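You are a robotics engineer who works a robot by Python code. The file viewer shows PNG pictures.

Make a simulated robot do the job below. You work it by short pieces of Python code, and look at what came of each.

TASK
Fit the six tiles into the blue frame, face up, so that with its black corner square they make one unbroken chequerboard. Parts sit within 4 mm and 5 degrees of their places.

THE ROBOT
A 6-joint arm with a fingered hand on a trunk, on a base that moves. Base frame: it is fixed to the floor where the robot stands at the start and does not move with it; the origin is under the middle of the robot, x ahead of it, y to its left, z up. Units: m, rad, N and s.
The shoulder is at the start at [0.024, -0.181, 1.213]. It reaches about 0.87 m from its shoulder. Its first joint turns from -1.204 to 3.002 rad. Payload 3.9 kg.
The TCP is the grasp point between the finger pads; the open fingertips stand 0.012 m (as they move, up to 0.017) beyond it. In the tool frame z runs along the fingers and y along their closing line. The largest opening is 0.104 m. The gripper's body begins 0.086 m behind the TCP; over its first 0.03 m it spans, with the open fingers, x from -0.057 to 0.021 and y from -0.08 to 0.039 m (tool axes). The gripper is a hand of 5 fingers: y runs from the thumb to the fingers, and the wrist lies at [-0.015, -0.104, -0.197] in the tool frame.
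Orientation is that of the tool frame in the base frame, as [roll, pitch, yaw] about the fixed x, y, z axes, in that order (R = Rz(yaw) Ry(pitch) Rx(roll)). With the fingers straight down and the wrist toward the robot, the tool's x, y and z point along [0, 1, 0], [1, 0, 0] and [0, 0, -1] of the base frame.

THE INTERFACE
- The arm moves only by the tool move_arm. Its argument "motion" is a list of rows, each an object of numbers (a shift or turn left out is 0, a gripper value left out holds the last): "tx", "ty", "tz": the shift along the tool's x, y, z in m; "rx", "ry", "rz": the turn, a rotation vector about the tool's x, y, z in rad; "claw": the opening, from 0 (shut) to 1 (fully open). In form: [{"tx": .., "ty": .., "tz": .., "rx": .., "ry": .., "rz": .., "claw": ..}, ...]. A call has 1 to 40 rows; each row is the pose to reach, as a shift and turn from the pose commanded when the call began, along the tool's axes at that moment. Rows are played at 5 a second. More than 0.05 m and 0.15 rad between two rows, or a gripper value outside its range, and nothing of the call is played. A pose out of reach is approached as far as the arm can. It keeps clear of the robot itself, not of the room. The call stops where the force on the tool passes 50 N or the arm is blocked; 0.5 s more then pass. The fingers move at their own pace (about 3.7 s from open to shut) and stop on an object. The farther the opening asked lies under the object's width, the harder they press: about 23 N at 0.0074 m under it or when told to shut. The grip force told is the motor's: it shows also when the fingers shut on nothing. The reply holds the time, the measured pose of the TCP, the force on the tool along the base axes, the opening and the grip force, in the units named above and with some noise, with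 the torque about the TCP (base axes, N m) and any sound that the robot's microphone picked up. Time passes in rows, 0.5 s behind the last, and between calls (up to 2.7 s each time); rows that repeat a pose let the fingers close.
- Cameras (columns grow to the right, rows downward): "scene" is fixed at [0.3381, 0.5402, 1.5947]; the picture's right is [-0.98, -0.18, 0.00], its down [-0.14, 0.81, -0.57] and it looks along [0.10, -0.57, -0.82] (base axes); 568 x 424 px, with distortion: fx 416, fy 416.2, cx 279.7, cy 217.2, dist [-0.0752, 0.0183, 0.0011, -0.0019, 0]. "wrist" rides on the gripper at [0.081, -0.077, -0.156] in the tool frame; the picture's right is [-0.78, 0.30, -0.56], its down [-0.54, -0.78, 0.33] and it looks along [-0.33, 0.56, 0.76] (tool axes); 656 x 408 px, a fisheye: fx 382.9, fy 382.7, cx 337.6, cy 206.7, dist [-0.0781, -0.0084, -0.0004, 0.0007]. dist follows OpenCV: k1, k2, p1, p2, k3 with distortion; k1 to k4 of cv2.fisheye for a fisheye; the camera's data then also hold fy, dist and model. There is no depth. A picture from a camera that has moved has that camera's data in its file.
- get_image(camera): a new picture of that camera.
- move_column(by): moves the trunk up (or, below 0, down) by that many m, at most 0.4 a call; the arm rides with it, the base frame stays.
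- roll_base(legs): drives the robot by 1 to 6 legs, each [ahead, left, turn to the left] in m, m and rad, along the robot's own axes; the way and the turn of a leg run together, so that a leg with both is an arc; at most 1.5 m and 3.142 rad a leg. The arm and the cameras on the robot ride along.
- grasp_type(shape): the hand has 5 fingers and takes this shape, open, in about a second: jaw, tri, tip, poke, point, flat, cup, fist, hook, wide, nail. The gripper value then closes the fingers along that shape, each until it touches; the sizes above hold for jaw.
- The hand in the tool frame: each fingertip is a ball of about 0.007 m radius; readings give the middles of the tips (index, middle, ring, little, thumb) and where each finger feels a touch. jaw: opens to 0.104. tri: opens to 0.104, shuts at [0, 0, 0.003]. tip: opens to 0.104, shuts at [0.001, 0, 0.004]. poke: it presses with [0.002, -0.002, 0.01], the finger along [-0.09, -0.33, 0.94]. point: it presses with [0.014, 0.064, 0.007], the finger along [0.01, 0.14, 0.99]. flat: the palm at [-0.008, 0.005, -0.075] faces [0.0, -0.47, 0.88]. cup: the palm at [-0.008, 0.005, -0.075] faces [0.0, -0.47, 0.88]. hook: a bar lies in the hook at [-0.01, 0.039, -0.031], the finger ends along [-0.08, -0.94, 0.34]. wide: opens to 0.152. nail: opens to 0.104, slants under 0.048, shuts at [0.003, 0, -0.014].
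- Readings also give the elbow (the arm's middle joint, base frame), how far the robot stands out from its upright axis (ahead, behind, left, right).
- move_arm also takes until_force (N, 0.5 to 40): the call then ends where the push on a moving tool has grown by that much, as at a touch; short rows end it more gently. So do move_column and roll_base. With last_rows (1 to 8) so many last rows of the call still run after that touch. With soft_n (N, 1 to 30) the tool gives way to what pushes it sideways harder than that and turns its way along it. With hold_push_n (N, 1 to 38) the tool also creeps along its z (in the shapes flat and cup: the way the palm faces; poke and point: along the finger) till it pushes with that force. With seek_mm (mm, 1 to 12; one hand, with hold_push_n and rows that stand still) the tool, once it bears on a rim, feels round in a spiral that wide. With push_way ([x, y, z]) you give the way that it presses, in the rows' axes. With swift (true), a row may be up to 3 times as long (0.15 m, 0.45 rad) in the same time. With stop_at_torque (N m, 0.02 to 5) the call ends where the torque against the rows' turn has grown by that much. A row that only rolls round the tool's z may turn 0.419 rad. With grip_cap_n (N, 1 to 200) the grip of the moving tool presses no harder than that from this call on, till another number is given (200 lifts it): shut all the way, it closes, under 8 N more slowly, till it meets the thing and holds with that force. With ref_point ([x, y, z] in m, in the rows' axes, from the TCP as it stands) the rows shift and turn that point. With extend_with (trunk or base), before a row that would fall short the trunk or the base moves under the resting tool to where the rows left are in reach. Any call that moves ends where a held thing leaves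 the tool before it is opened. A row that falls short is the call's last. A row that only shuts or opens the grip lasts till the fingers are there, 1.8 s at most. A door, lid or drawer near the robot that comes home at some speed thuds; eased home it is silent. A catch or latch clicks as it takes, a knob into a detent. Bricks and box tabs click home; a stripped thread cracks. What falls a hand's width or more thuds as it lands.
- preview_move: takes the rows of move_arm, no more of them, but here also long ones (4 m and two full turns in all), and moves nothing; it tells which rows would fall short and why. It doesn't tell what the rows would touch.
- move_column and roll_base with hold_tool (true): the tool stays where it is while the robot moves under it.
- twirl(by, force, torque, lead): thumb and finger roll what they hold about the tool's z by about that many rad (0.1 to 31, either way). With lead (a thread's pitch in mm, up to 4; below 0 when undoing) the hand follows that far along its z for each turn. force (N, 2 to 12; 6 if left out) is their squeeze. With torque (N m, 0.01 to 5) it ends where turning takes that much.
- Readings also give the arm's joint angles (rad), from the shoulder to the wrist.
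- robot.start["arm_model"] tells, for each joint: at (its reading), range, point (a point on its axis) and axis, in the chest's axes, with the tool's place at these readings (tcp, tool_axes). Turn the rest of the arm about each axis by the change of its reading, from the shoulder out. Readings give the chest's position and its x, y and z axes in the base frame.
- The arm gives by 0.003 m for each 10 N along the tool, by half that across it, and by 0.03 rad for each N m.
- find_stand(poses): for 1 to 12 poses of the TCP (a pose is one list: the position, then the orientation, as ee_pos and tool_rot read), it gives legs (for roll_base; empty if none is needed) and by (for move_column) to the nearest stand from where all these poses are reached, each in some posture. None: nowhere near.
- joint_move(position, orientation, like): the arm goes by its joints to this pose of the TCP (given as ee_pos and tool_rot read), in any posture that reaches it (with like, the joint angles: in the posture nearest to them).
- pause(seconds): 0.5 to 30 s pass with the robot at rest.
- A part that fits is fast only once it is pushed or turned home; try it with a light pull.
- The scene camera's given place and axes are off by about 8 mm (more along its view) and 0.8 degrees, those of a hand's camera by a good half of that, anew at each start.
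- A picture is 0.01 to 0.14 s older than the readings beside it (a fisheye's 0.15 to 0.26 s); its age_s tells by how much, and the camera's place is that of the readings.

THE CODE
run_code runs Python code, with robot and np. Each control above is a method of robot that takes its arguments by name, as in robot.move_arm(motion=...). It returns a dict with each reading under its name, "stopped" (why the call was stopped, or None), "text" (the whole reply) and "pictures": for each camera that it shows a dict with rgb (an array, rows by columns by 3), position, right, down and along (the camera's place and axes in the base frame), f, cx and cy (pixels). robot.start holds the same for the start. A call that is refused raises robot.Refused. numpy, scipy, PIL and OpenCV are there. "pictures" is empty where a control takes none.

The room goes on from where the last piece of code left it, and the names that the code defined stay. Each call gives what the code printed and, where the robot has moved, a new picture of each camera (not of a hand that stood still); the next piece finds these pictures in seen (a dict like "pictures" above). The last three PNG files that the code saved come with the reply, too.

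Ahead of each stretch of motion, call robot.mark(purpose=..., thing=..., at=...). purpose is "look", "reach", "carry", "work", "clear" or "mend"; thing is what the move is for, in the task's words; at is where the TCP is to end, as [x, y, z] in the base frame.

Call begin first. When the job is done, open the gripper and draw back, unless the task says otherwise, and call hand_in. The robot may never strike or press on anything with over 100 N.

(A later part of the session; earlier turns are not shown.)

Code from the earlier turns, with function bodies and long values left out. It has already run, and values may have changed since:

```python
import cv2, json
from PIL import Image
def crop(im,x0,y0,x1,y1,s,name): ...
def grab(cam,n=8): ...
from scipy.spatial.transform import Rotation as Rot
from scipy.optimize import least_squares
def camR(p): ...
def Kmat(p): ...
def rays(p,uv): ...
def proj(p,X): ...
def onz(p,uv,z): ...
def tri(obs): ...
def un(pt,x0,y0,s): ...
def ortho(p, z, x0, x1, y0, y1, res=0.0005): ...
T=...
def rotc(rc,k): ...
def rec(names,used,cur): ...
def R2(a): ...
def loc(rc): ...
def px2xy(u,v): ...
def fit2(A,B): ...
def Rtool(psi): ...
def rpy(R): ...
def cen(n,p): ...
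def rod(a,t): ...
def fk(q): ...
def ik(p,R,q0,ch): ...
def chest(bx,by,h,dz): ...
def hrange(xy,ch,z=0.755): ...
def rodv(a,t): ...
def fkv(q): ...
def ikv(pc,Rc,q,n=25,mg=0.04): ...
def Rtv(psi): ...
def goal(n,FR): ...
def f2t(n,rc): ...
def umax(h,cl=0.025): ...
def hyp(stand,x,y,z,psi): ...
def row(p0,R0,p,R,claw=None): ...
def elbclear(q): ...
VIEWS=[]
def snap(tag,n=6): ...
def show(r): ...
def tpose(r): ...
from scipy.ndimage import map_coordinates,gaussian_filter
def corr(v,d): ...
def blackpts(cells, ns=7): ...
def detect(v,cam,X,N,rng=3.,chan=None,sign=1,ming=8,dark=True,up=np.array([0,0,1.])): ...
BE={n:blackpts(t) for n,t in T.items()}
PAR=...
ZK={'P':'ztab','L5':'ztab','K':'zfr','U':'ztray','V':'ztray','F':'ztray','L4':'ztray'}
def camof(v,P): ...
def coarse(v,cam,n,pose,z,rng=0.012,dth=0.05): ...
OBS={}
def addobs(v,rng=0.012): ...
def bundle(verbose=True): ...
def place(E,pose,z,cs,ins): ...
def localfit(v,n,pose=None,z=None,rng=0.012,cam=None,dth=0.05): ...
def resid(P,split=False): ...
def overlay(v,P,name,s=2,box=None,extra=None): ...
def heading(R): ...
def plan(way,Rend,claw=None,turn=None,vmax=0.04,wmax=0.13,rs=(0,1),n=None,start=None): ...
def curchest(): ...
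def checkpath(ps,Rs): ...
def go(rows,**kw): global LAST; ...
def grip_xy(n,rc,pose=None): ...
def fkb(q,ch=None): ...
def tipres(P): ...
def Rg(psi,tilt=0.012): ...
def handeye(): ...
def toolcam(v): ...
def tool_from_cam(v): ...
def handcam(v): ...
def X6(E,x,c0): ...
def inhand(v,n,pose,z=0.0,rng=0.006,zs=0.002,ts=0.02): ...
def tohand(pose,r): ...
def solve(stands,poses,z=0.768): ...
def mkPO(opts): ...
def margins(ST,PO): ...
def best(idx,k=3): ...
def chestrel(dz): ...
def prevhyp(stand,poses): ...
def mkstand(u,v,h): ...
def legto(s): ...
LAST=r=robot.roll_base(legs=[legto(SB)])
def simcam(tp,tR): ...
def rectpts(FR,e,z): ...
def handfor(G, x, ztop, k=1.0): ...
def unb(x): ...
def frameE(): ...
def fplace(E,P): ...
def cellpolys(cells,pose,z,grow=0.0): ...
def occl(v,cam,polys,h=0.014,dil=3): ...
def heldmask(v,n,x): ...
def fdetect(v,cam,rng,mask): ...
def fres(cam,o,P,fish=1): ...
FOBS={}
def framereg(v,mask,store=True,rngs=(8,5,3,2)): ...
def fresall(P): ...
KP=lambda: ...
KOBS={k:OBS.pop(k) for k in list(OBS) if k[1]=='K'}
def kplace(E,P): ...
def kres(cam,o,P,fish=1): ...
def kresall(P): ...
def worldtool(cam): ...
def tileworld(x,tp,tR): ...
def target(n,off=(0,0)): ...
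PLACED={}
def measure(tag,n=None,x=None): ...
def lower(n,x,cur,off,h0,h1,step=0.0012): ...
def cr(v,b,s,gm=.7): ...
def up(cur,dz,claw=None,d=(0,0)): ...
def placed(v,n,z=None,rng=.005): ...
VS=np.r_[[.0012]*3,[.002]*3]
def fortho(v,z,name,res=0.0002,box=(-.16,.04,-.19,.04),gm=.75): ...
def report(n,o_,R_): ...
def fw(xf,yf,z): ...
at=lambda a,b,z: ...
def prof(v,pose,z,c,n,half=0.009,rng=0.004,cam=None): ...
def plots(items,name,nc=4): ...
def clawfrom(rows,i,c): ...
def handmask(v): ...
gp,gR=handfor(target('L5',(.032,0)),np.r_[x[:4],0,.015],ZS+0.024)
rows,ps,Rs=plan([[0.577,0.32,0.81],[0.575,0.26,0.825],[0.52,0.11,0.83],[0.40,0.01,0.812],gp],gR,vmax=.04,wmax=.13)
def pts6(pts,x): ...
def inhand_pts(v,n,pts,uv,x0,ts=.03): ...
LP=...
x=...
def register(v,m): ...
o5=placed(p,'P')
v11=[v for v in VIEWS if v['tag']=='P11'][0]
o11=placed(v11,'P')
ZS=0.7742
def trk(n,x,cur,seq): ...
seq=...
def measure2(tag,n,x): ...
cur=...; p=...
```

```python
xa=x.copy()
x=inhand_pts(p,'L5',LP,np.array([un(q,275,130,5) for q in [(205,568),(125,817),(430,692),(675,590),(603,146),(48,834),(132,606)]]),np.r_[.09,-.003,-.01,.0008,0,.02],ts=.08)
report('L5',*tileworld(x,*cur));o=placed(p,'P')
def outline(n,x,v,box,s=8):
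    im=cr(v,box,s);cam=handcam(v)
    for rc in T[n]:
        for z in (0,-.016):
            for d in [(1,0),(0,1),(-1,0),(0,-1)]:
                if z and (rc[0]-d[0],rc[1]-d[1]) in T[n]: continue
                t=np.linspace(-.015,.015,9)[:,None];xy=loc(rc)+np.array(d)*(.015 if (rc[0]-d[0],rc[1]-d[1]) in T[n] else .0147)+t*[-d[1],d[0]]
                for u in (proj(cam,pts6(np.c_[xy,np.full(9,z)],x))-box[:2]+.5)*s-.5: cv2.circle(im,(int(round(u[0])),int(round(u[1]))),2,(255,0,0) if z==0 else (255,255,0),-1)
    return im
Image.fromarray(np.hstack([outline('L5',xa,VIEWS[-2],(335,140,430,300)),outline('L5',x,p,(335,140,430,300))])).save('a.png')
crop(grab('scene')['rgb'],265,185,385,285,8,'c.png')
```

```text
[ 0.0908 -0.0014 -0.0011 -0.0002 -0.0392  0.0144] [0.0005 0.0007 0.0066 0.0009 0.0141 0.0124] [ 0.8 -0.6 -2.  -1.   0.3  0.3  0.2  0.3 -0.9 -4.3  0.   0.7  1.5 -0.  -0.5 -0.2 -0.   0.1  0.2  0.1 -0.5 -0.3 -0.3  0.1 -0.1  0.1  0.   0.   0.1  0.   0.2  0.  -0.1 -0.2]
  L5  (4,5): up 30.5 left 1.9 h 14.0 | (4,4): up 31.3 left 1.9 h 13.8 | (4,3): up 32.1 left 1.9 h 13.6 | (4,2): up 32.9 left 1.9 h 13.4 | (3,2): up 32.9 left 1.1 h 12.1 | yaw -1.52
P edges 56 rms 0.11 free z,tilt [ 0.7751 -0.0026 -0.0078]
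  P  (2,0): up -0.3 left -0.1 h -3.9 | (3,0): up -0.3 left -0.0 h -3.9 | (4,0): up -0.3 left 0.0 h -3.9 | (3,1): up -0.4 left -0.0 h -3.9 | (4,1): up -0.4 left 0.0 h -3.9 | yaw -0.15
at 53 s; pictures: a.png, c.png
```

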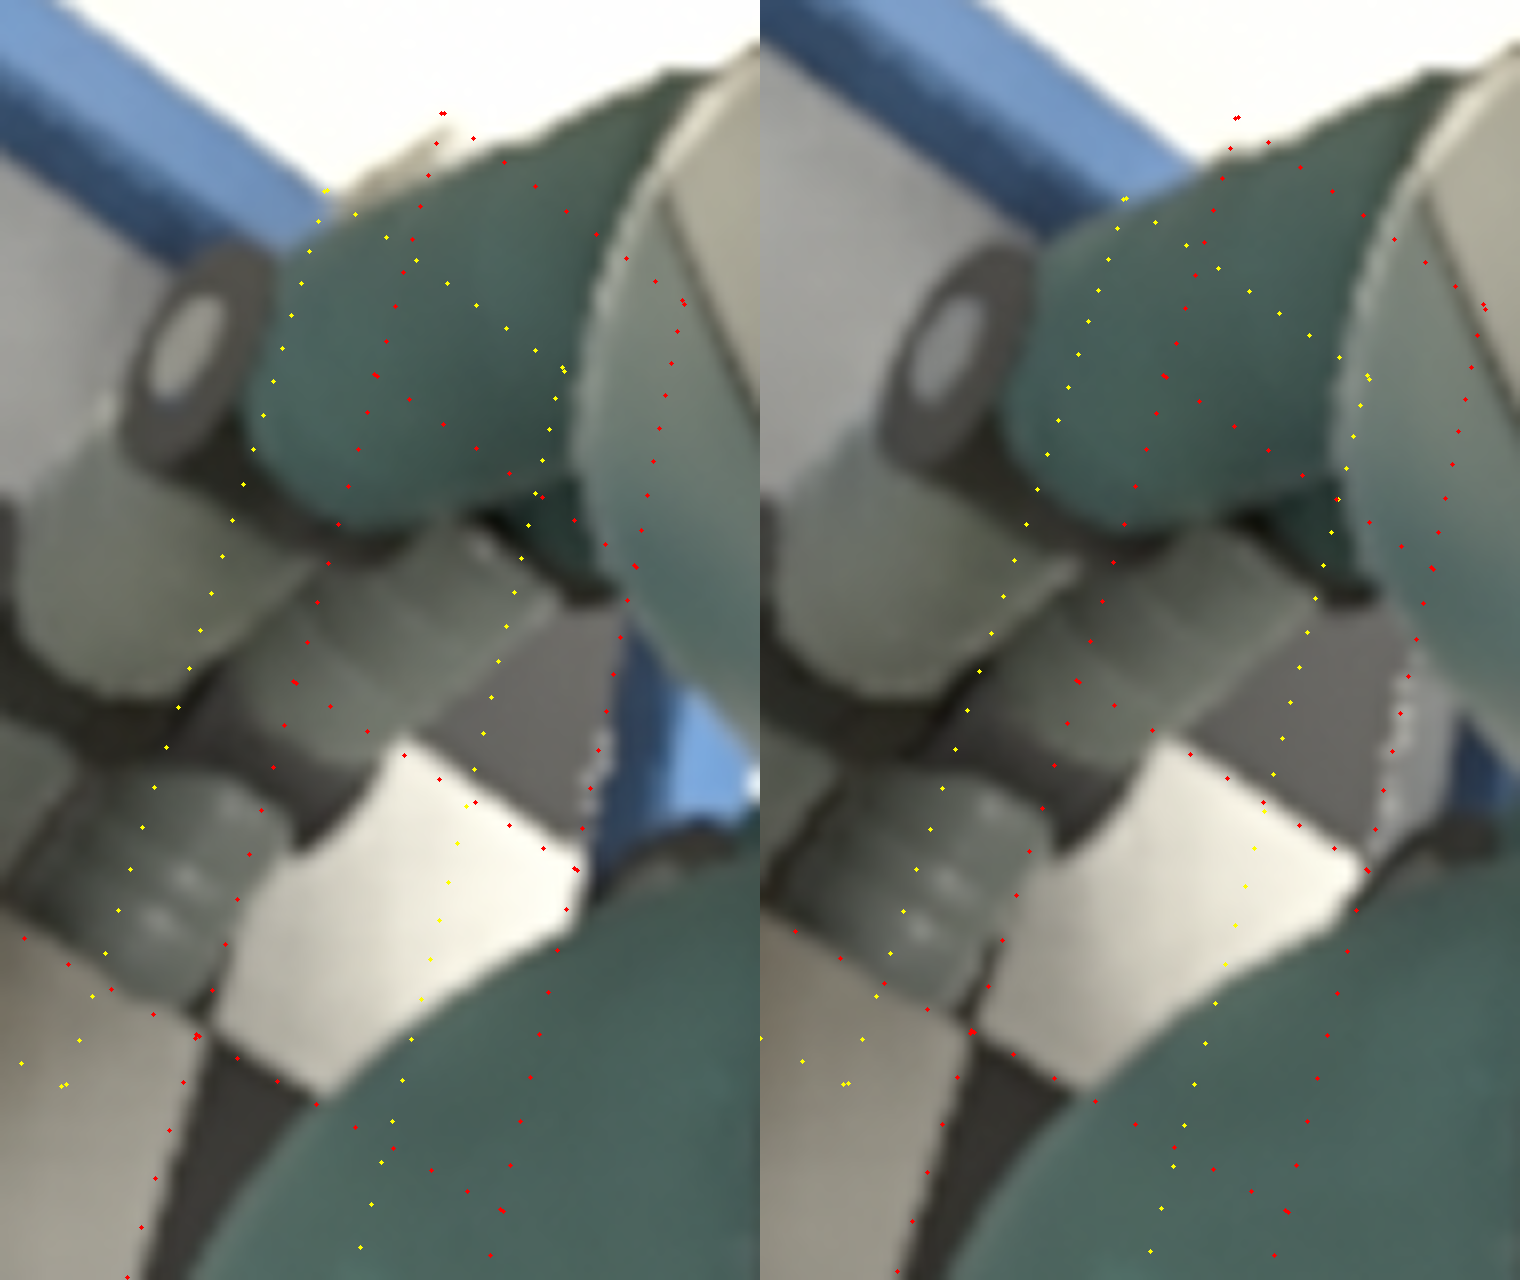

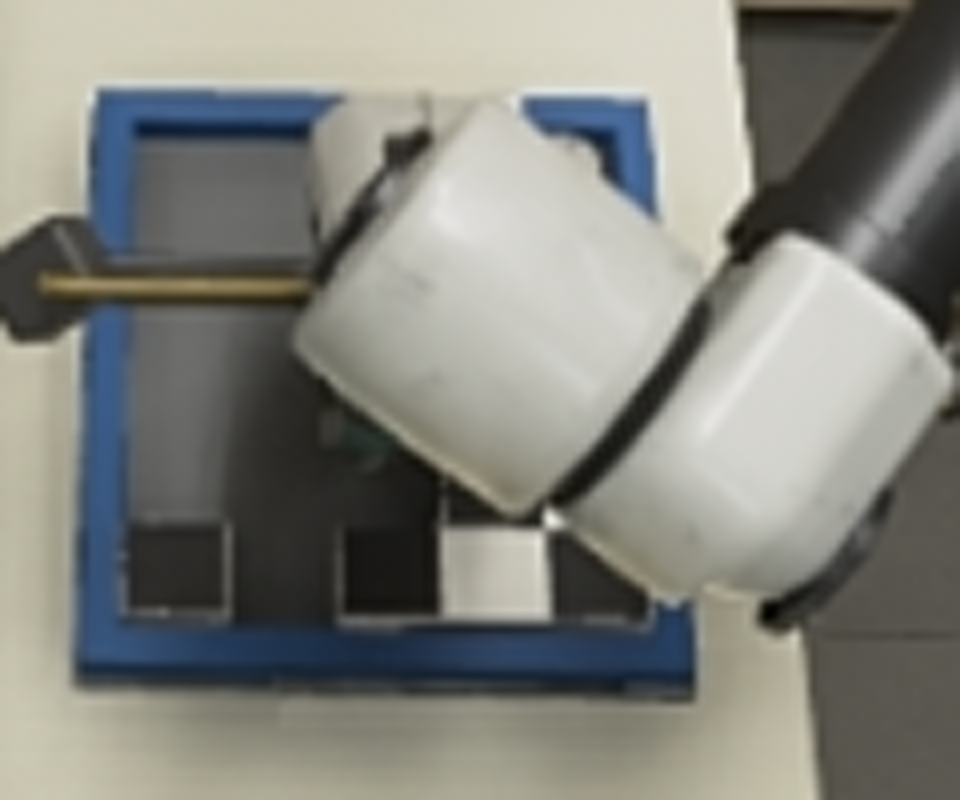

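```python
def inhand_pts(v,n,pts,uv,x0,ts=.03,zs=.0004):
    cam=handcam(v);X,N=X6(BE[n],x0,[0,0]);d,nn,ok=detect(v,cam,X,N,3);E=BE[n][ok];d=d[ok];nn=nn[ok]
    s=least_squares(lambda x:np.r_[(proj(cam,pts6(pts,x))-uv).ravel(),(x[3]-x0[3])/zs*.5,(x[4:]-x0[4:])/ts*.5,.4*(((proj(cam,X6(E,x,[0,0])[0])-d)*nn).sum(1)+PAR['bias'][1]*.5)],x0,x_scale='jac')
    print(s.x.round(4),(np.sqrt(np.diag(np.linalg.inv(s.jac.T@s.jac)))*.5).round(4),s.fun[:2*len(pts)+3].round(1));return s.x
xa=inhand_pts(VIEWS[-2],'L5',LP,np.array([un(q,275,130,5) for q in [(208,568),(128,819),(430,692),(661,581),(585,127),(50,835),(132,605)]]),np.r_[xa[:3],.001,xa[4:]],.08)
x=inhand_pts(p,'L5',LP,np.array([un(q,275,130,5) for q in [(205,568),(125,817),(430,692),(675,590),(603,146),(48,834),(132,606)]]),np.r_[x[:3],.001,x[4:]],ts=.08)
report('L5',*tileworld(x,*cur))
robot.mark(purpose='carry',thing='long L-shaped tile',at=list(map(float,fw(-.058,-.06,.773))))
rows=trk('L5',x,cur,[(32.5,1.5,16.5),(32.5,0,16.8),(32.5,-.6,16.5)]);print(rows[-1])
if go(rows): print(LAST['torque']);p,cur=measure2('L7','L5',x);Image.fromarray(np.hstack([cr(v,(275,130,415,370),5) for v in VIEWS[-2:]])).save('b.png')
```

```text
[0.0906 0.0002 0.0179 0.0007 0.0029 0.0299] [0.0002 0.0003 0.0029 0.0004 0.0083 0.005 ] [ 0.7 -0.6 -0.8 -0.8 -0.   0.   0.4  1.4 -0.8 -1.3 -0.   1.   0.7 -0.  -0.4 -0.   0.1]
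[ 0.0906 -0.0022 -0.0122  0.0007 -0.0453  0.0366] [0.0002 0.0003 0.0029 0.0004 0.0084 0.0051] [ 1.  -0.7 -1.8 -1.6  0.7  0.6  0.4  1.4 -1.4 -2.2  0.1  0.8  1.6  0.4 -0.4 -0.   0.1]
  L5  (4,5): up 29.8 left 2.5 h 13.0 | (4,4): up 30.9 left 2.5 h 13.5 | (4,3): up 32.1 left 2.4 h 13.9 | (4,2): up 33.2 left 2.4 h 14.4 | (3,2): up 33.1 left 1.3 h 12.9 | yaw -2.18
{'tx': -0.0005934019419665911, 'ty': 0.0019530531126457252, 'tz': -0.0035941384616729193, 'rx': -0.014693106751882913, 'ry': 0.04955161789046639, 'rz': -0.036651893714013416}
{'stopped': None, 'time': 53.9, 'ee_pos': [0.3646, -0.0086, 0.7882], 'tool_rot': [3.104, -0.045, 0.16], 'contact_force': [-0.6, 0.0, -1.1], 'finger_gap': 0.0263, 'grasp_force': 11.5, 'joint angles': [-0.705, 0.504, 0.0, 1.95, -0.045, -1.731, 2.517]}
tips [[0.0077, 0.0191, 0.0052], [-0.0078, 0.0198, 0.0035], [-0.0006, -0.0204, 0.0028]] {'touch': [[0.0077, 0.0145, 0.004], [-0.0079, 0.0155, 0.0026], None, None, [0.0003, -0.0153, 0.0027]], "joints allow a turn about the tool's z of": [0.349, -1.222]}
[0.05, -0.02, 0.03]
view [-0.0015  0.0006 -0.0005 -0.0001  0.0128  0.0003] 182 0.41 tool [ 0.3626 -0.0074  0.7881] [ 3.0965 -0.0357  0.1567]
  L5  (4,5): up 30.6 left 0.5 h 15.6 | (4,4): up 30.7 left 0.5 h 15.4 | (4,3): up 30.9 left 0.5 h 15.1 | (4,2): up 31.0 left 0.5 h 14.9 | (3,2): up 31.0 left 0.4 h 14.6 | yaw -0.25
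at 54 s; pictures: scene, wrist, b.png
```

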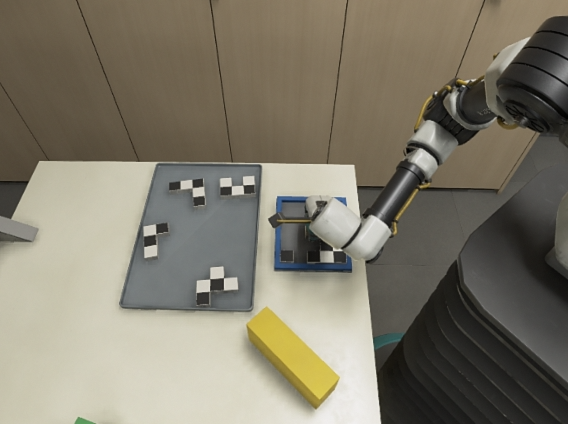

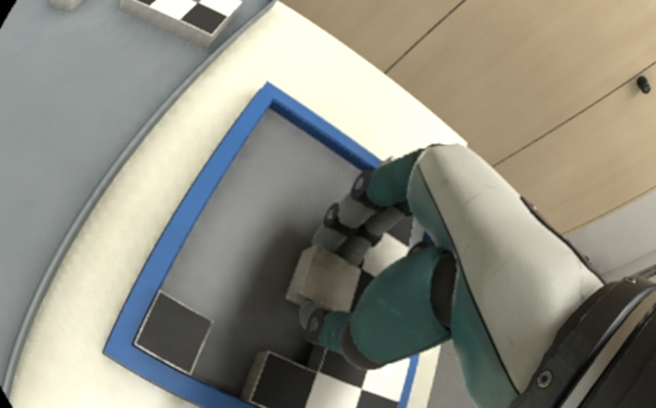

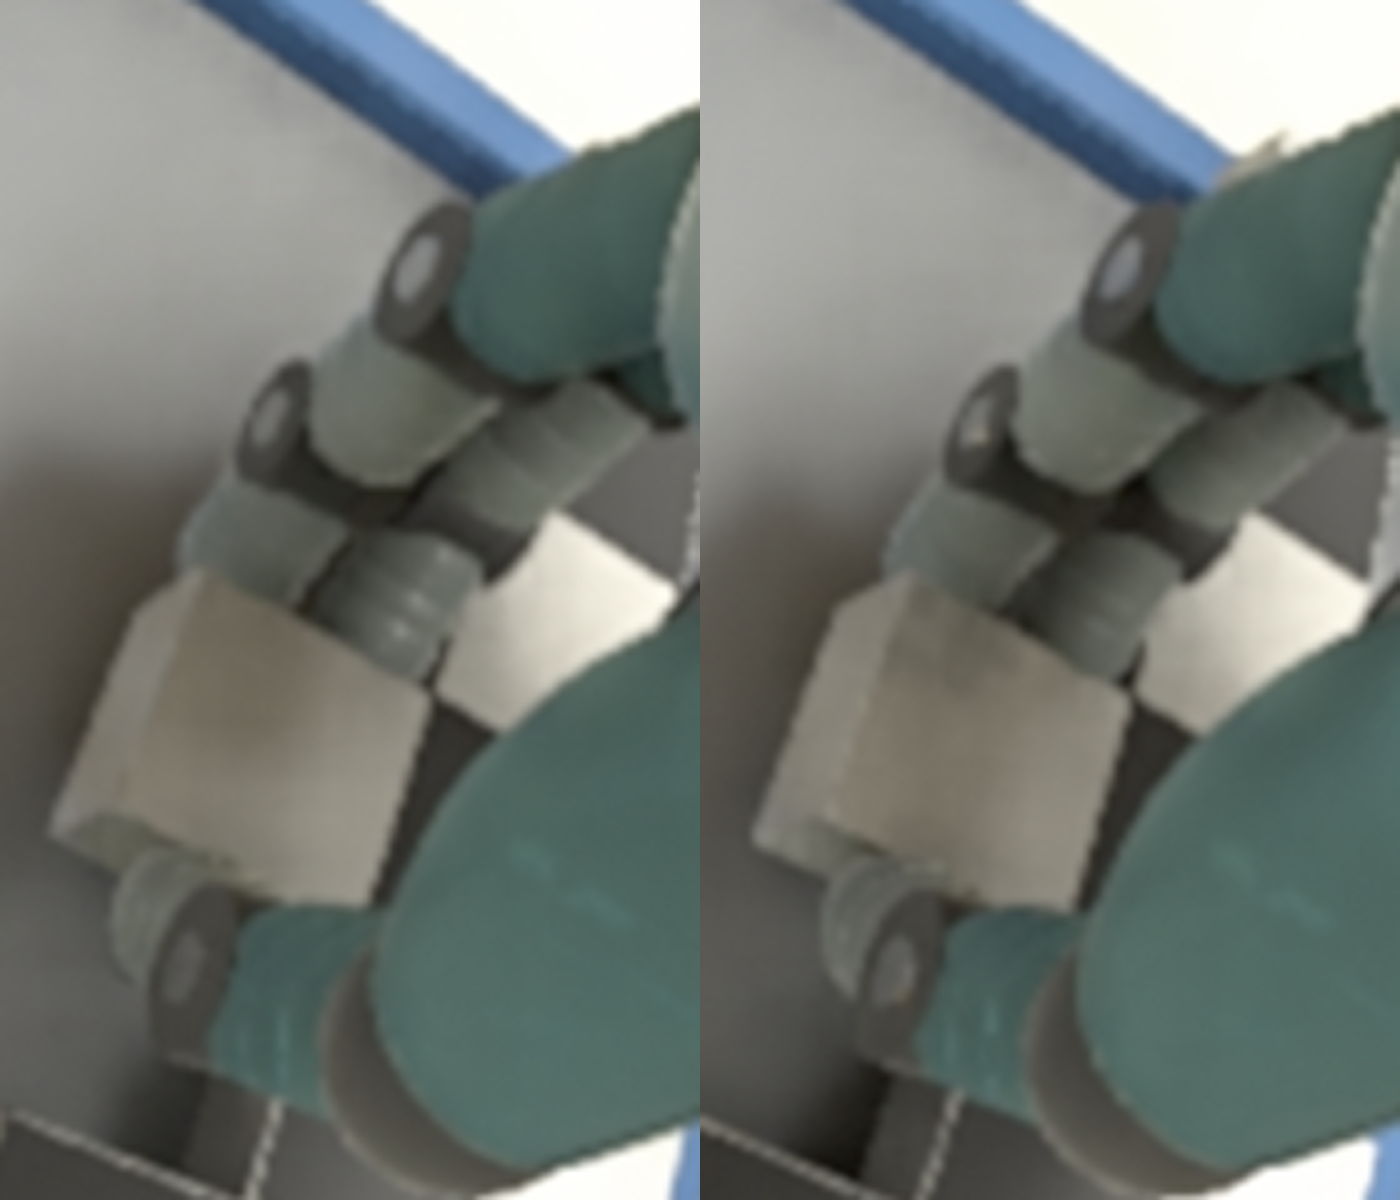

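```python
def register(v,m,refs=(),verbose=True):
    tag=v['tag'];PAR['v'+tag]=np.zeros(6);base=camof(v,PAR);polys=cellpolys([(0,0)],PAR['FR'],PAR['zfr'][0]);dd=np.zeros(6)
    for k,ps_ in PLACED.items(): polys+=cellpolys(T[k],ps_,ZS)
    w=dict(v);w['m']=m;w['g']=gaussian_filter(v['rgb'].mean(2),.5)
    for rg in (5,3,2,1.5):
        cam=corr(base,dd);o=fdetect(v,cam,rg,m|occl(v,cam,polys,.008,4 if rg>3 else 3))
        X,N=kplace(BE['K'],PAR);d,nn,ok=detect(w,cam,X,N,min(rg,4));ko=dict(v=v,E=BE['K'][ok],d=d[ok],nn=nn[ok]);RX=[X[ok]];Rd=[d[ok]];Rn=[nn[ok]]
        for k in refs:
            X,N=place(BE[k],PLACED[k] if k in PLACED else PAR[k],ZS if k in PLACED else PAR[ZK[k]][0],.03,PAR['ins']);d,nn,ok=detect(w,cam,X,N,min(rg,4));RX.append(X[ok]);Rd.append(d[ok]);Rn.append(nn[ok])
        RX,Rd,Rn=map(np.concatenate,(RX,Rd,Rn))
        s=least_squares(lambda d:np.r_[fres(corr(base,d),o,PAR)*.4,.6*(((proj(corr(base,d),RX)-Rd)*Rn).sum(1)+PAR['bias'][1]),d/VS*.5],dd,loss='soft_l1',f_scale=.8,x_scale='jac');dd=s.x
    PAR['v'+tag]=dd;FOBS[tag]=(v,o);v['m2']=m
    if len(ko['E']): KOBS[tag,'K']=ko
    tp,tR=worldtool(camof(v,PAR))
    if verbose:
        print('view',dd.round(4),len(o[0]),np.sqrt(np.mean(s.fun**2)).round(2),'tool',tp.round(4),rpy(tR).round(4));r_=fres(camof(v,PAR),o,PAR)
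        print({n:[(ty,int(s.sum()),float(r_[s].mean().round(1))) for ty in range(4) for s in [(o[0][:,2]==n[0])&(o[0][:,3]==n[1])&(o[0][:,4]==ty)] if s.any()] for n in [(1,0),(-1,0),(0,1),(0,-1)]})
    return tp,tR
for v in VIEWS[-3:]: cur=register(v,v['m2'],('P','U'))
x=inhand_pts(p,'L5',LP,np.array([un(q,275,130,5) for q in [(208,570),(128,819),(431,693),(670,588),(592,130),(52,841),(134,608)]]),np.r_[x[:3],.001,x[4:]],ts=.08)
report('L5',*tileworld(x,*cur))
```

```text
view [-0.0003  0.0003 -0.0002 -0.0011  0.0018 -0.0009] 162 0.13 tool [ 0.3643 -0.0072  0.7982] [3.1259 0.0017 0.1149]
{(1, 0): [(0, 49, -0.1)], (-1, 0): [(1, 7, 0.7)], (0, 1): [(1, 15, 0.0)], (0, -1): [(0, 28, -0.5), (1, 34, 0.4), (2, 29, 0.1)]}
view [ 0.0002  0.0004 -0.0002 -0.      0.0029 -0.0012] 160 0.14 tool [ 0.3646 -0.0062  0.7862] [3.1199 0.0028 0.1233]
{(1, 0): [(0, 49, -0.1)], (-1, 0): [(1, 8, 0.6)], (0, 1): [(1, 14, -0.2)], (0, -1): [(0, 28, -0.5), (1, 34, 0.4), (2, 27, 0.1)]}
view [-0.0001  0.001  -0.0003  0.0029  0.0057  0.0003] 180 0.21 tool [ 0.3627 -0.0077  0.7879] [ 3.0977 -0.0419  0.1609]
{(1, 0): [(1, 65, -0.4)], (-1, 0): [(1, 8, 1.0)], (0, 1): [(0, 6, 1.3), (1, 16, -0.3)], (0, -1): [(0, 26, -0.4), (1, 33, 0.4), (2, 26, 0.0)]}
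[ 0.0903 -0.0006  0.0098  0.0008 -0.0199  0.0299] [0.0002 0.0003 0.0029 0.0004 0.0084 0.005 ] [ 0.7 -0.5 -1.1 -0.5  0.4  0.4  0.2  0.7 -0.8 -1.  -0.1  0.3  0.9  0.2 -0.3  0.2 -0. ]
  L5  (4,5): up 32.5 left -0.3 h 15.1 | (4,4): up 31.9 left -0.3 h 14.6 | (4,3): up 31.2 left -0.3 h 14.2 | (4,2): up 30.6 left -0.4 h 13.8 | (3,2): up 30.5 left 0.3 h 14.5 | yaw 1.26
at 54 s; pictures: none, as the robot has not moved
```

```python
seq=[(31,-.1,13),(31,0.2,11.8),(31,0.3,10.5),(31,0.3,9),(31,0.1,7.5),(31,-.2,5.5),(31,-.3,3.5),(31,-.3,1.8),(31,-.3,.7),(31,-.3,0.2)]
if go(trk('L5',x,cur,seq),until_force=3): print(LAST['torque']);p=snap('L8',8);cur=register(p,handmask(p)|heldmask(p,'L5',x),('P','U'));report('L5',*tileworld(x,*cur));Image.fromarray(np.hstack([cr(v,(275,130,415,370),5) for v in VIEWS[-2:]])).save('b.png')
```

```text
{'stopped': None, 'time': 56.2, 'ee_pos': [0.363, -0.0083, 0.7738], 'tool_rot': [3.122, -0.025, 0.139], 'contact_force': [0.6, -0.8, -0.6], 'finger_gap': 0.0263, 'grasp_force': 12.1, 'joint angles': [-0.675, 0.496, 0.0, 1.897, -0.019, -1.709, 2.512]}
tips [[0.0077, 0.0191, 0.0052], [-0.0078, 0.0198, 0.0035], [-0.0006, -0.0204, 0.0028]] {'touch': [[0.0079, 0.0157, 0.0039], [-0.0077, 0.0154, 0.0024], None, None, [0.0001, -0.015, 0.0034]], "joints allow a turn about the tool's z of": [0.524, -1.571]}
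[0.01, 0.01, 0.03]
view [ 0.0009  0.0012 -0.0003  0.005   0.0066 -0.0001] 233 0.3 tool [ 0.3638 -0.0084  0.7742] [ 3.113  -0.0188  0.1378]
{(1, 0): [(0, 49, 0.8), (1, 65, -1.0)], (-1, 0): [(1, 10, 0.8)], (0, 1): [(0, 7, 1.2), (1, 12, 0.3)], (0, -1): [(0, 28, -0.5), (1, 35, 0.4), (2, 27, 0.1)]}
  L5  (4,5): up 31.5 left -0.6 h 0.7 | (4,4): up 31.5 left -0.6 h 0.8 | (4,3): up 31.6 left -0.6 h 0.8 | (4,2): up 31.6 left -0.6 h 0.9 | (3,2): up 31.6 left -0.6 h 0.8 | yaw -0.03
at 56 s; pictures: scene, wrist, b.png
```

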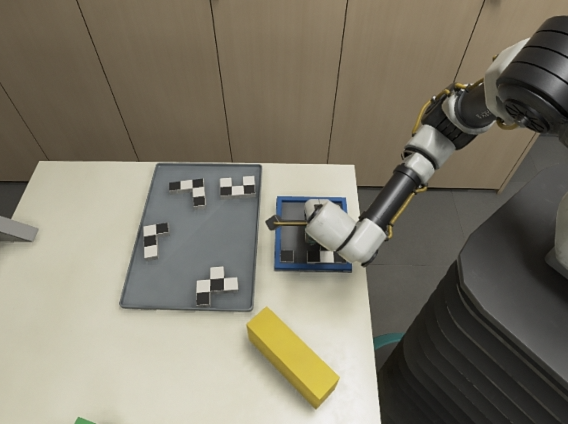

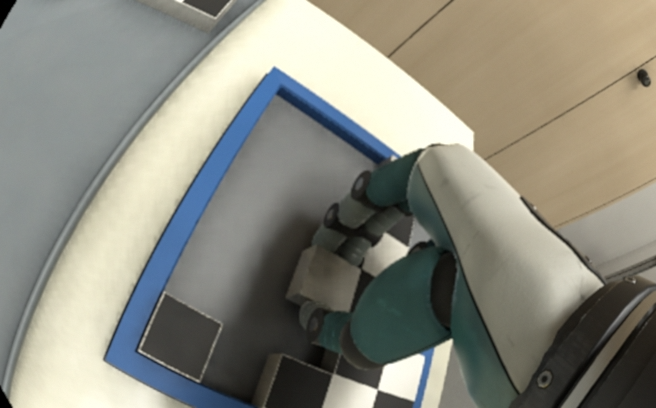

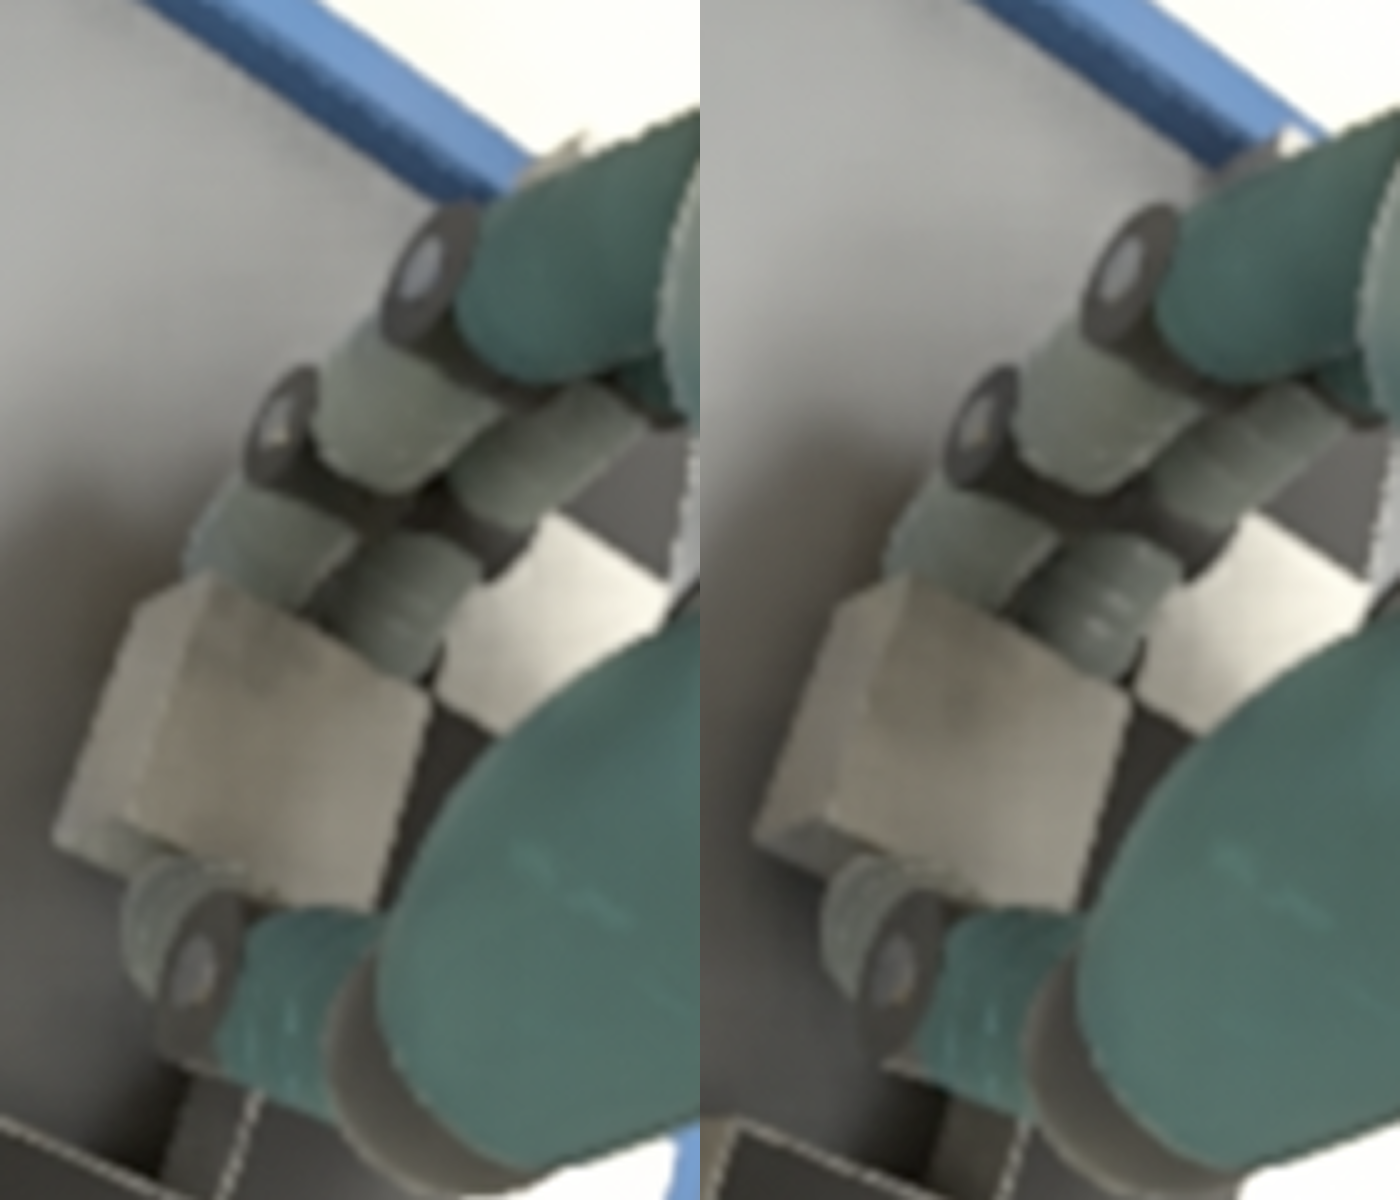

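```python
def fcell(r_,c_,z): return fw(-.03*r_,-.03*c_,z)
def fing(claw): return np.array([0,claw*.052+.007,.004])
hd=PAR['FR'][2]-np.pi/2
def frow(r_,c_,z,tilt,claw,cur_=None):
    R=Rg(hd,-tilt);return row(*(cur_ or cur),fcell(r_,c_,z)-R@fing(claw),R,claw)
robot.mark(purpose='work',thing='long L-shaped tile',at=list(map(float,fcell(3.04,2.05,.781))))
rows=[up(cur,0,0.40),frow(1.85,3.0,.770,.08,.42),frow(1.85,3.1,.7695,.19,.48),frow(1.88,3.3,.769,.215,.6)]
rows+=[frow(r_,3.3,.769,.215,.6) for r_ in [2.0,2.16,2.32,2.48,2.64,2.78,2.88,2.94,2.98,3.02,3.05]]
if go(rows,until_force=3.5):
    PLACED['L5']=goal('L5',PAR['FR']);p=snap('L9',8);cur=register(p,handmask(p),('P','U'));o=placed(p,'L5');crop(p['rgb'],60,0,460,408,3,'a.png');fortho(p,ZS,'b.png')
```

```text
{'stopped': None, 'time': 60.1, 'ee_pos': [0.3303, -0.015, 0.7796], 'tool_rot': [-2.918, -0.008, 0.15], 'contact_force': [0.4, 0.3, -0.4], 'finger_gap': 0.0614, 'grasp_force': 0.2, 'joint angles': [-0.993, 0.754, 0.0, 2.072, 0.264, -1.379, 2.751]}
tips [[0.0084, 0.0377, 0.004], [-0.0089, 0.0387, 0.004], [-0.0011, -0.039, 0.0025]] {'touch': [None, [-0.0148, 0.0397, 0.0022], None, None, None], "joints allow a turn about the tool's z of": [0.175, -0.698]}
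view [-0.0012  0.0004 -0.0029 -0.0008 -0.0012 -0.0017] 263 0.2 tool [ 0.3324 -0.0154  0.7809] [-2.9159 -0.0074  0.1506]
{(1, 0): [(1, 67, -0.1), (2, 49, 0.2)], (-1, 0): [(1, 4, 1.0)], (0, 1): [(0, 9, -0.2), (2, 9, 1.6)], (0, -1): [(0, 39, -0.6), (1, 47, 0.4), (2, 39, 0.1)]}
L5 edges 32 rms 0.18 free z,tilt [0.7734 0.0037 0.0023]
  L5  (4,5): up -0.1 left -0.4 h -3.9 | (4,4): up 0.9 left -0.4 h -3.9 | (4,3): up 1.8 left -0.4 h -3.9 | (4,2): up 2.7 left -0.5 h -3.9 | (3,2): up 2.7 left -1.4 h -3.9 | yaw -1.74
at 60 s; pictures: scene, wrist, a.png, b.png
```

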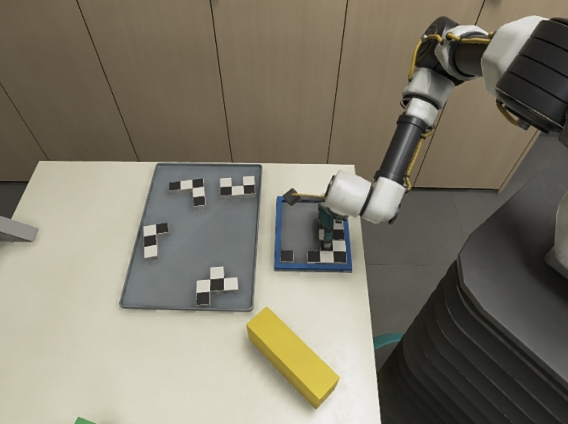

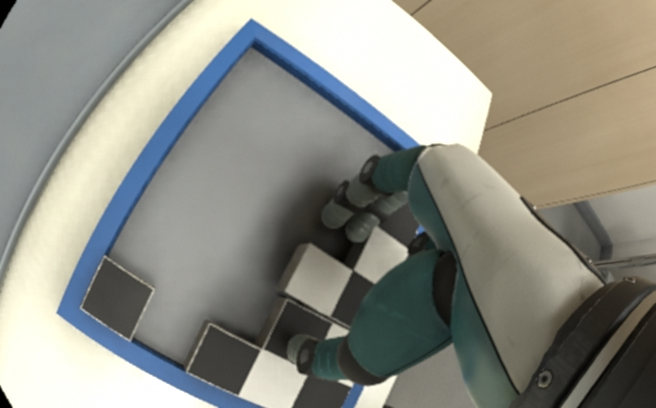

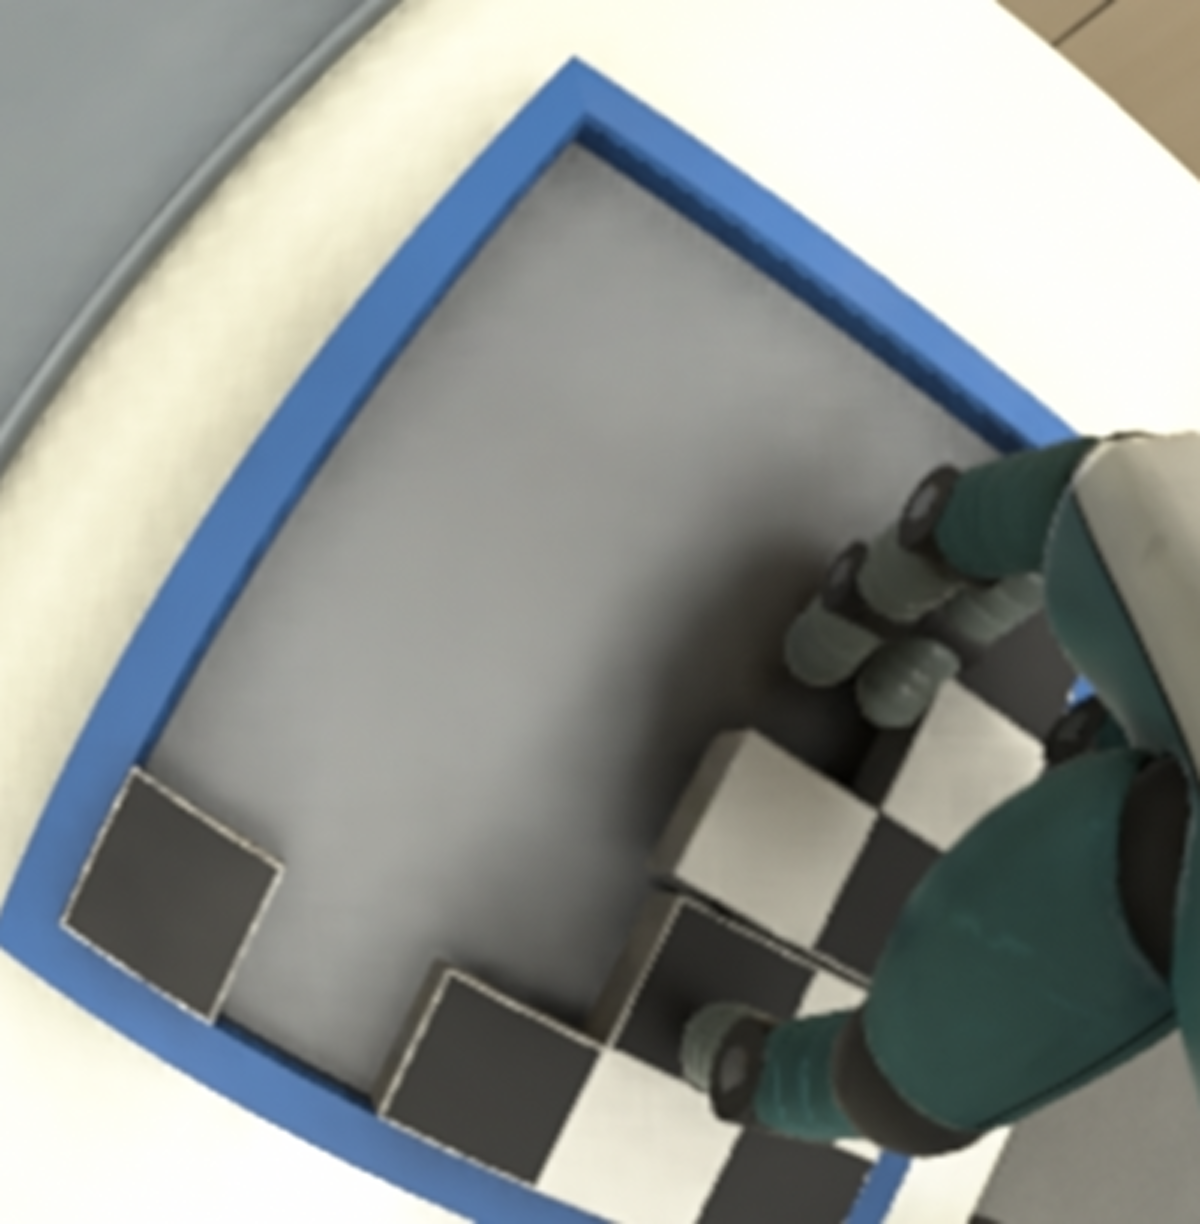

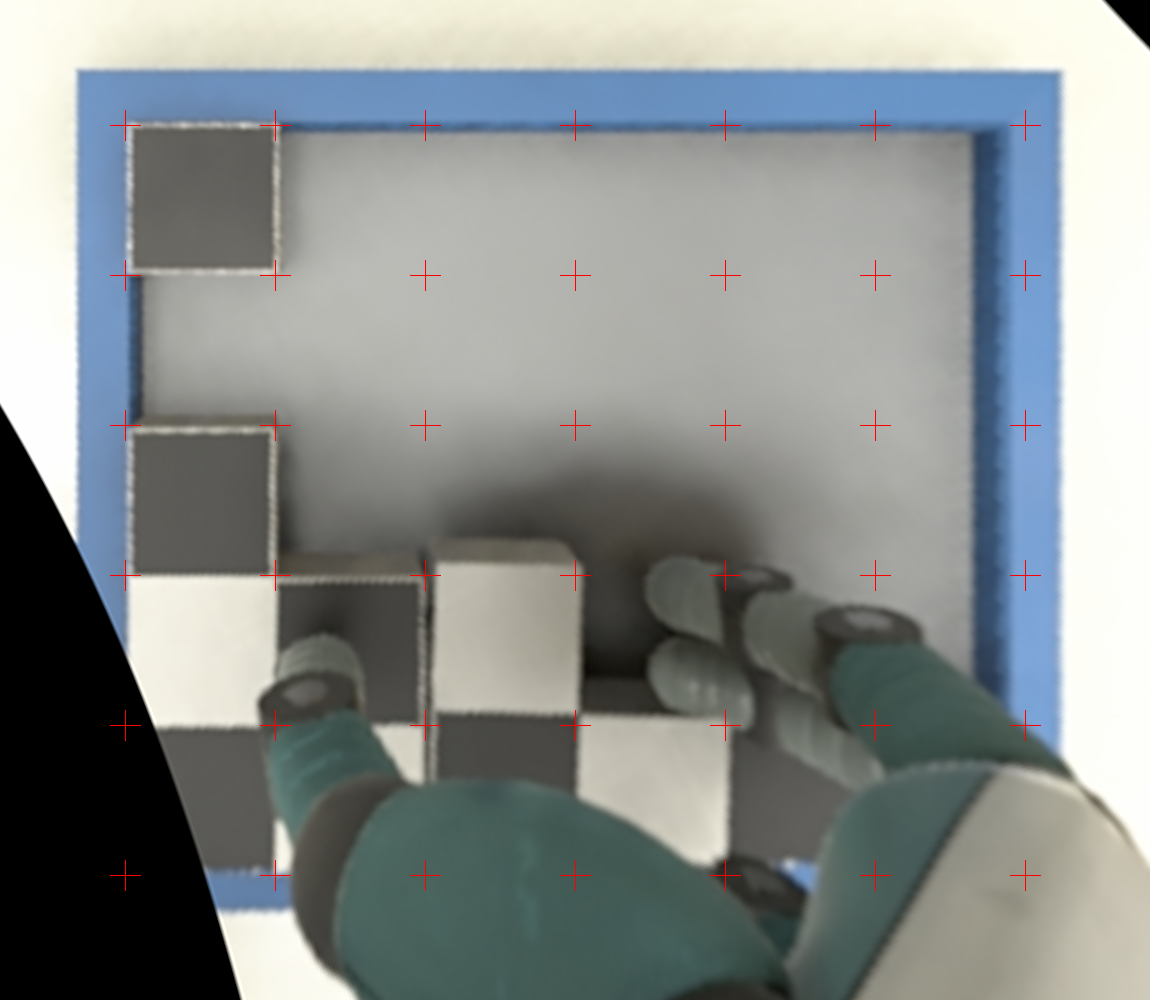

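```python
def rel(cur,a,b,dz=0,claw=None): d=R2(PAR['FR'][2])@[a*1e-3,b*1e-3];return up(cur,dz*1e-3,claw,d)
rows=[rel(cur,-a,.2*a) for a in (1.2,2.2,3.0,3.7,4.4)]
if go(rows,until_force=3.5):
    p=snap('L10',8);cur=register(p,handmask(p),('P','U'));o=placed(p,'P');o=placed(p,'L5');fortho(p,ZS,'b.png')
```

```text
{'stopped': "stopped in row 5: the force on the tool changed by as much as was asked; the commanded pose now lies on the row's line, as far along as the tool got", 'time': 61.8, 'ee_pos': [0.3281, -0.0152, 0.7796], 'tool_rot': [-2.914, -0.011, 0.157], 'contact_force': [3.6, 0.0, 0.1], 'finger_gap': 0.0615, 'grasp_force': 0.1, 'joint angles': [-0.998, 0.742, 0.0, 2.077, 0.244, -1.377, 2.745]}
tips [[0.0084, 0.0377, 0.004], [-0.0089, 0.0387, 0.004], [-0.0011, -0.039, 0.0025]] {'touch': [None, [-0.0147, 0.04, 0.0021], None, None, None], "joints allow a turn about the tool's z of": [0.175, -0.698], 'stopped in row 5': "the force on the tool changed by as much as was asked; the commanded pose now lies on the row's line, as far along as the tool got"}
view [ 0.0003  0.0001 -0.0005 -0.0025 -0.0014 -0.0021] 265 0.19 tool [ 0.3287 -0.0155  0.7812] [-2.9161 -0.0103  0.1585]
{(1, 0): [(1, 67, -0.0), (2, 49, 0.2)], (-1, 0): [(1, 4, 1.0)], (0, 1): [(0, 9, -0.2), (2, 9, 1.6)], (0, -1): [(0, 39, -0.8), (1, 48, 0.4), (2, 40, 0.1)]}
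P edges 91 rms 0.16 free z,tilt [0.7739 0.0058 0.0056]
  P  (2,0): up -0.2 left -0.1 h -3.9 | (3,0): up -0.2 left -0.1 h -3.9 | (4,0): up -0.2 left -0.1 h -3.9 | (3,1): up -0.1 left -0.1 h -3.9 | (4,1): up -0.1 left -0.1 h -3.9 | yaw 0.05
L5 edges 34 rms 0.15 free z,tilt [ 0.7733 -0.0023 -0.0019]
  L5  (4,5): up -0.6 left -0.7 h -3.9 | (4,4): up -0.5 left -0.7 h -3.9 | (4,3): up -0.4 left -0.7 h -3.9 | (4,2): up -0.3 left -0.7 h -3.9 | (3,2): up -0.3 left -0.8 h -3.9 | yaw -0.17
at 62 s; pictures: scene, wrist, b.png
```

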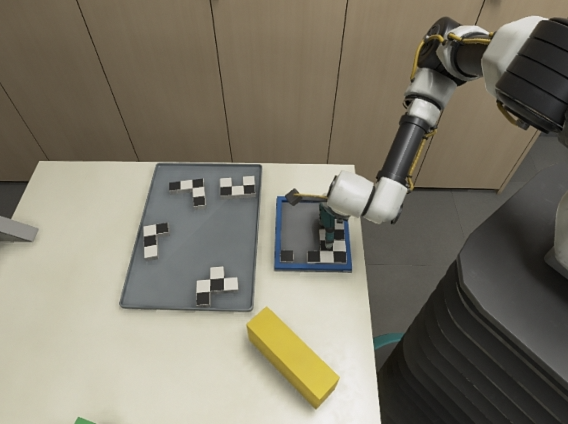

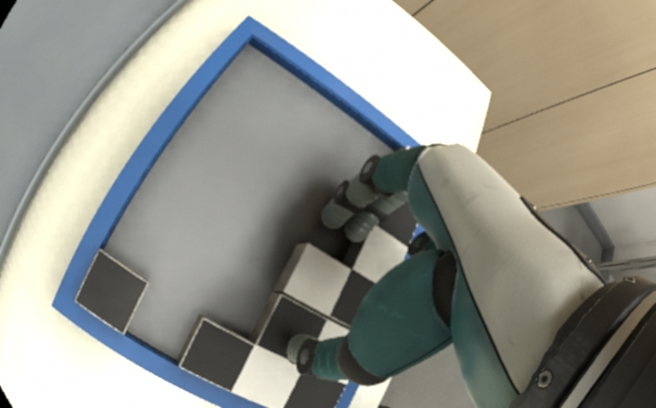

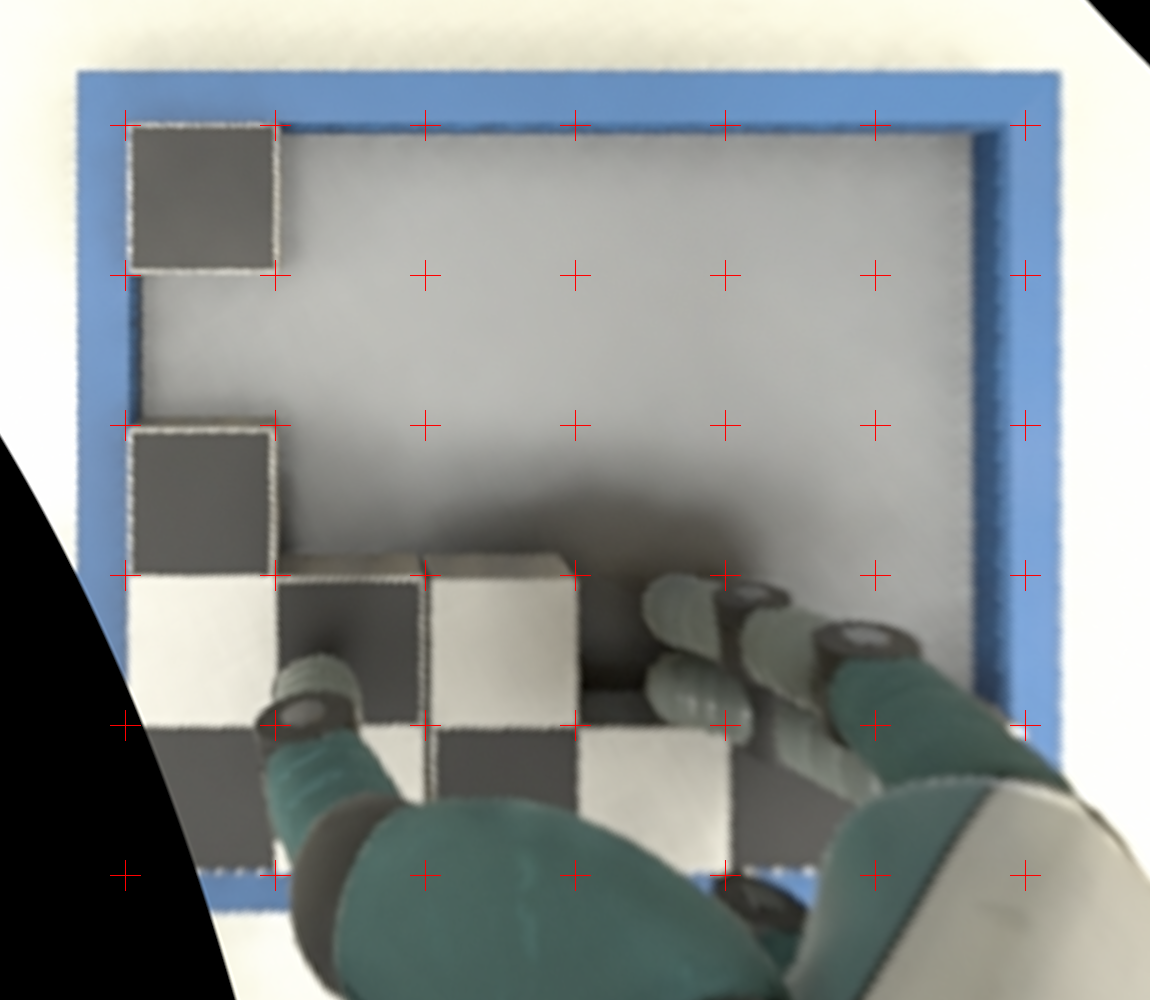

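```python
rows=[frow(3.0,3.15,.769,.215,.6),frow(2.98,2.98,.769,.215,.6),frow(2.98,2.83,.769,.215,.6),frow(2.98,2.73,.769,.215,.6),frow(2.99,2.68,.769,.215,.6),frow(3.01,2.64,.769,.215,.6),frow(3.03,2.61,.769,.215,.6),frow(3.04,2.58,.769,.215,.6)]
if go(rows,until_force=4):
    p=snap('L11',8);cur=register(p,handmask(p),('P','U'));o=placed(p,'P');o=placed(p,'L5');fortho(p,ZS,'b.png')
```

```text
{'stopped': None, 'time': 63.9, 'ee_pos': [0.327, 0.0045, 0.7798], 'tool_rot': [-2.929, 0.005, 0.143], 'contact_force': [1.9, -2.6, -0.3], 'finger_gap': 0.0626, 'grasp_force': 0.0, 'joint angles': [-0.902, 0.651, 0.0, 2.084, 0.22, -1.497, 2.67]}
tips [[0.0088, 0.0386, 0.0044], [-0.0086, 0.0391, 0.0033], [-0.0011, -0.039, 0.0025]] {'touch': [[0.0095, 0.0341, 0.0047], [-0.0113, 0.0369, 0.0029], None, None, None], "joints allow a turn about the tool's z of": [0.349, -0.873]}
view [ 0.     -0.0009 -0.0015 -0.0007 -0.0012 -0.0022] 268 0.21 tool [0.3272 0.0042 0.7819] [-2.9273  0.0056  0.1437]
{(1, 0): [(1, 66, -0.1), (2, 46, 0.2)], (-1, 0): [(1, 5, 0.7)], (0, 1): [(1, 13, 1.2), (2, 8, 1.7)], (0, -1): [(0, 37, -0.5), (1, 53, 0.3), (2, 40, 0.0)]}
P edges 102 rms 0.31 free z,tilt [0.7744 0.0001 0.002 ]
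  P  (2,0): up -0.2 left 0.0 h -3.9 | (3,0): up -0.2 left -0.0 h -3.9 | (4,0): up -0.2 left -0.1 h -3.9 | (3,1): up -0.1 left -0.0 h -3.9 | (4,1): up -0.1 left -0.1 h -3.9 | yaw 0.12
L5 edges 28 rms 0.26 free z,tilt [ 0.7777  0.0334 -0.005 ]
  L5  (4,5): up -2.4 left 0.6 h -3.9 | (4,4): up -2.2 left 0.6 h -3.9 | (4,3): up -2.0 left 0.6 h -3.9 | (4,2): up -1.8 left 0.6 h -3.9 | (3,2): up -1.8 left 0.4 h -3.9 | yaw -0.37
at 64 s; pictures: scene, wrist, b.png
```

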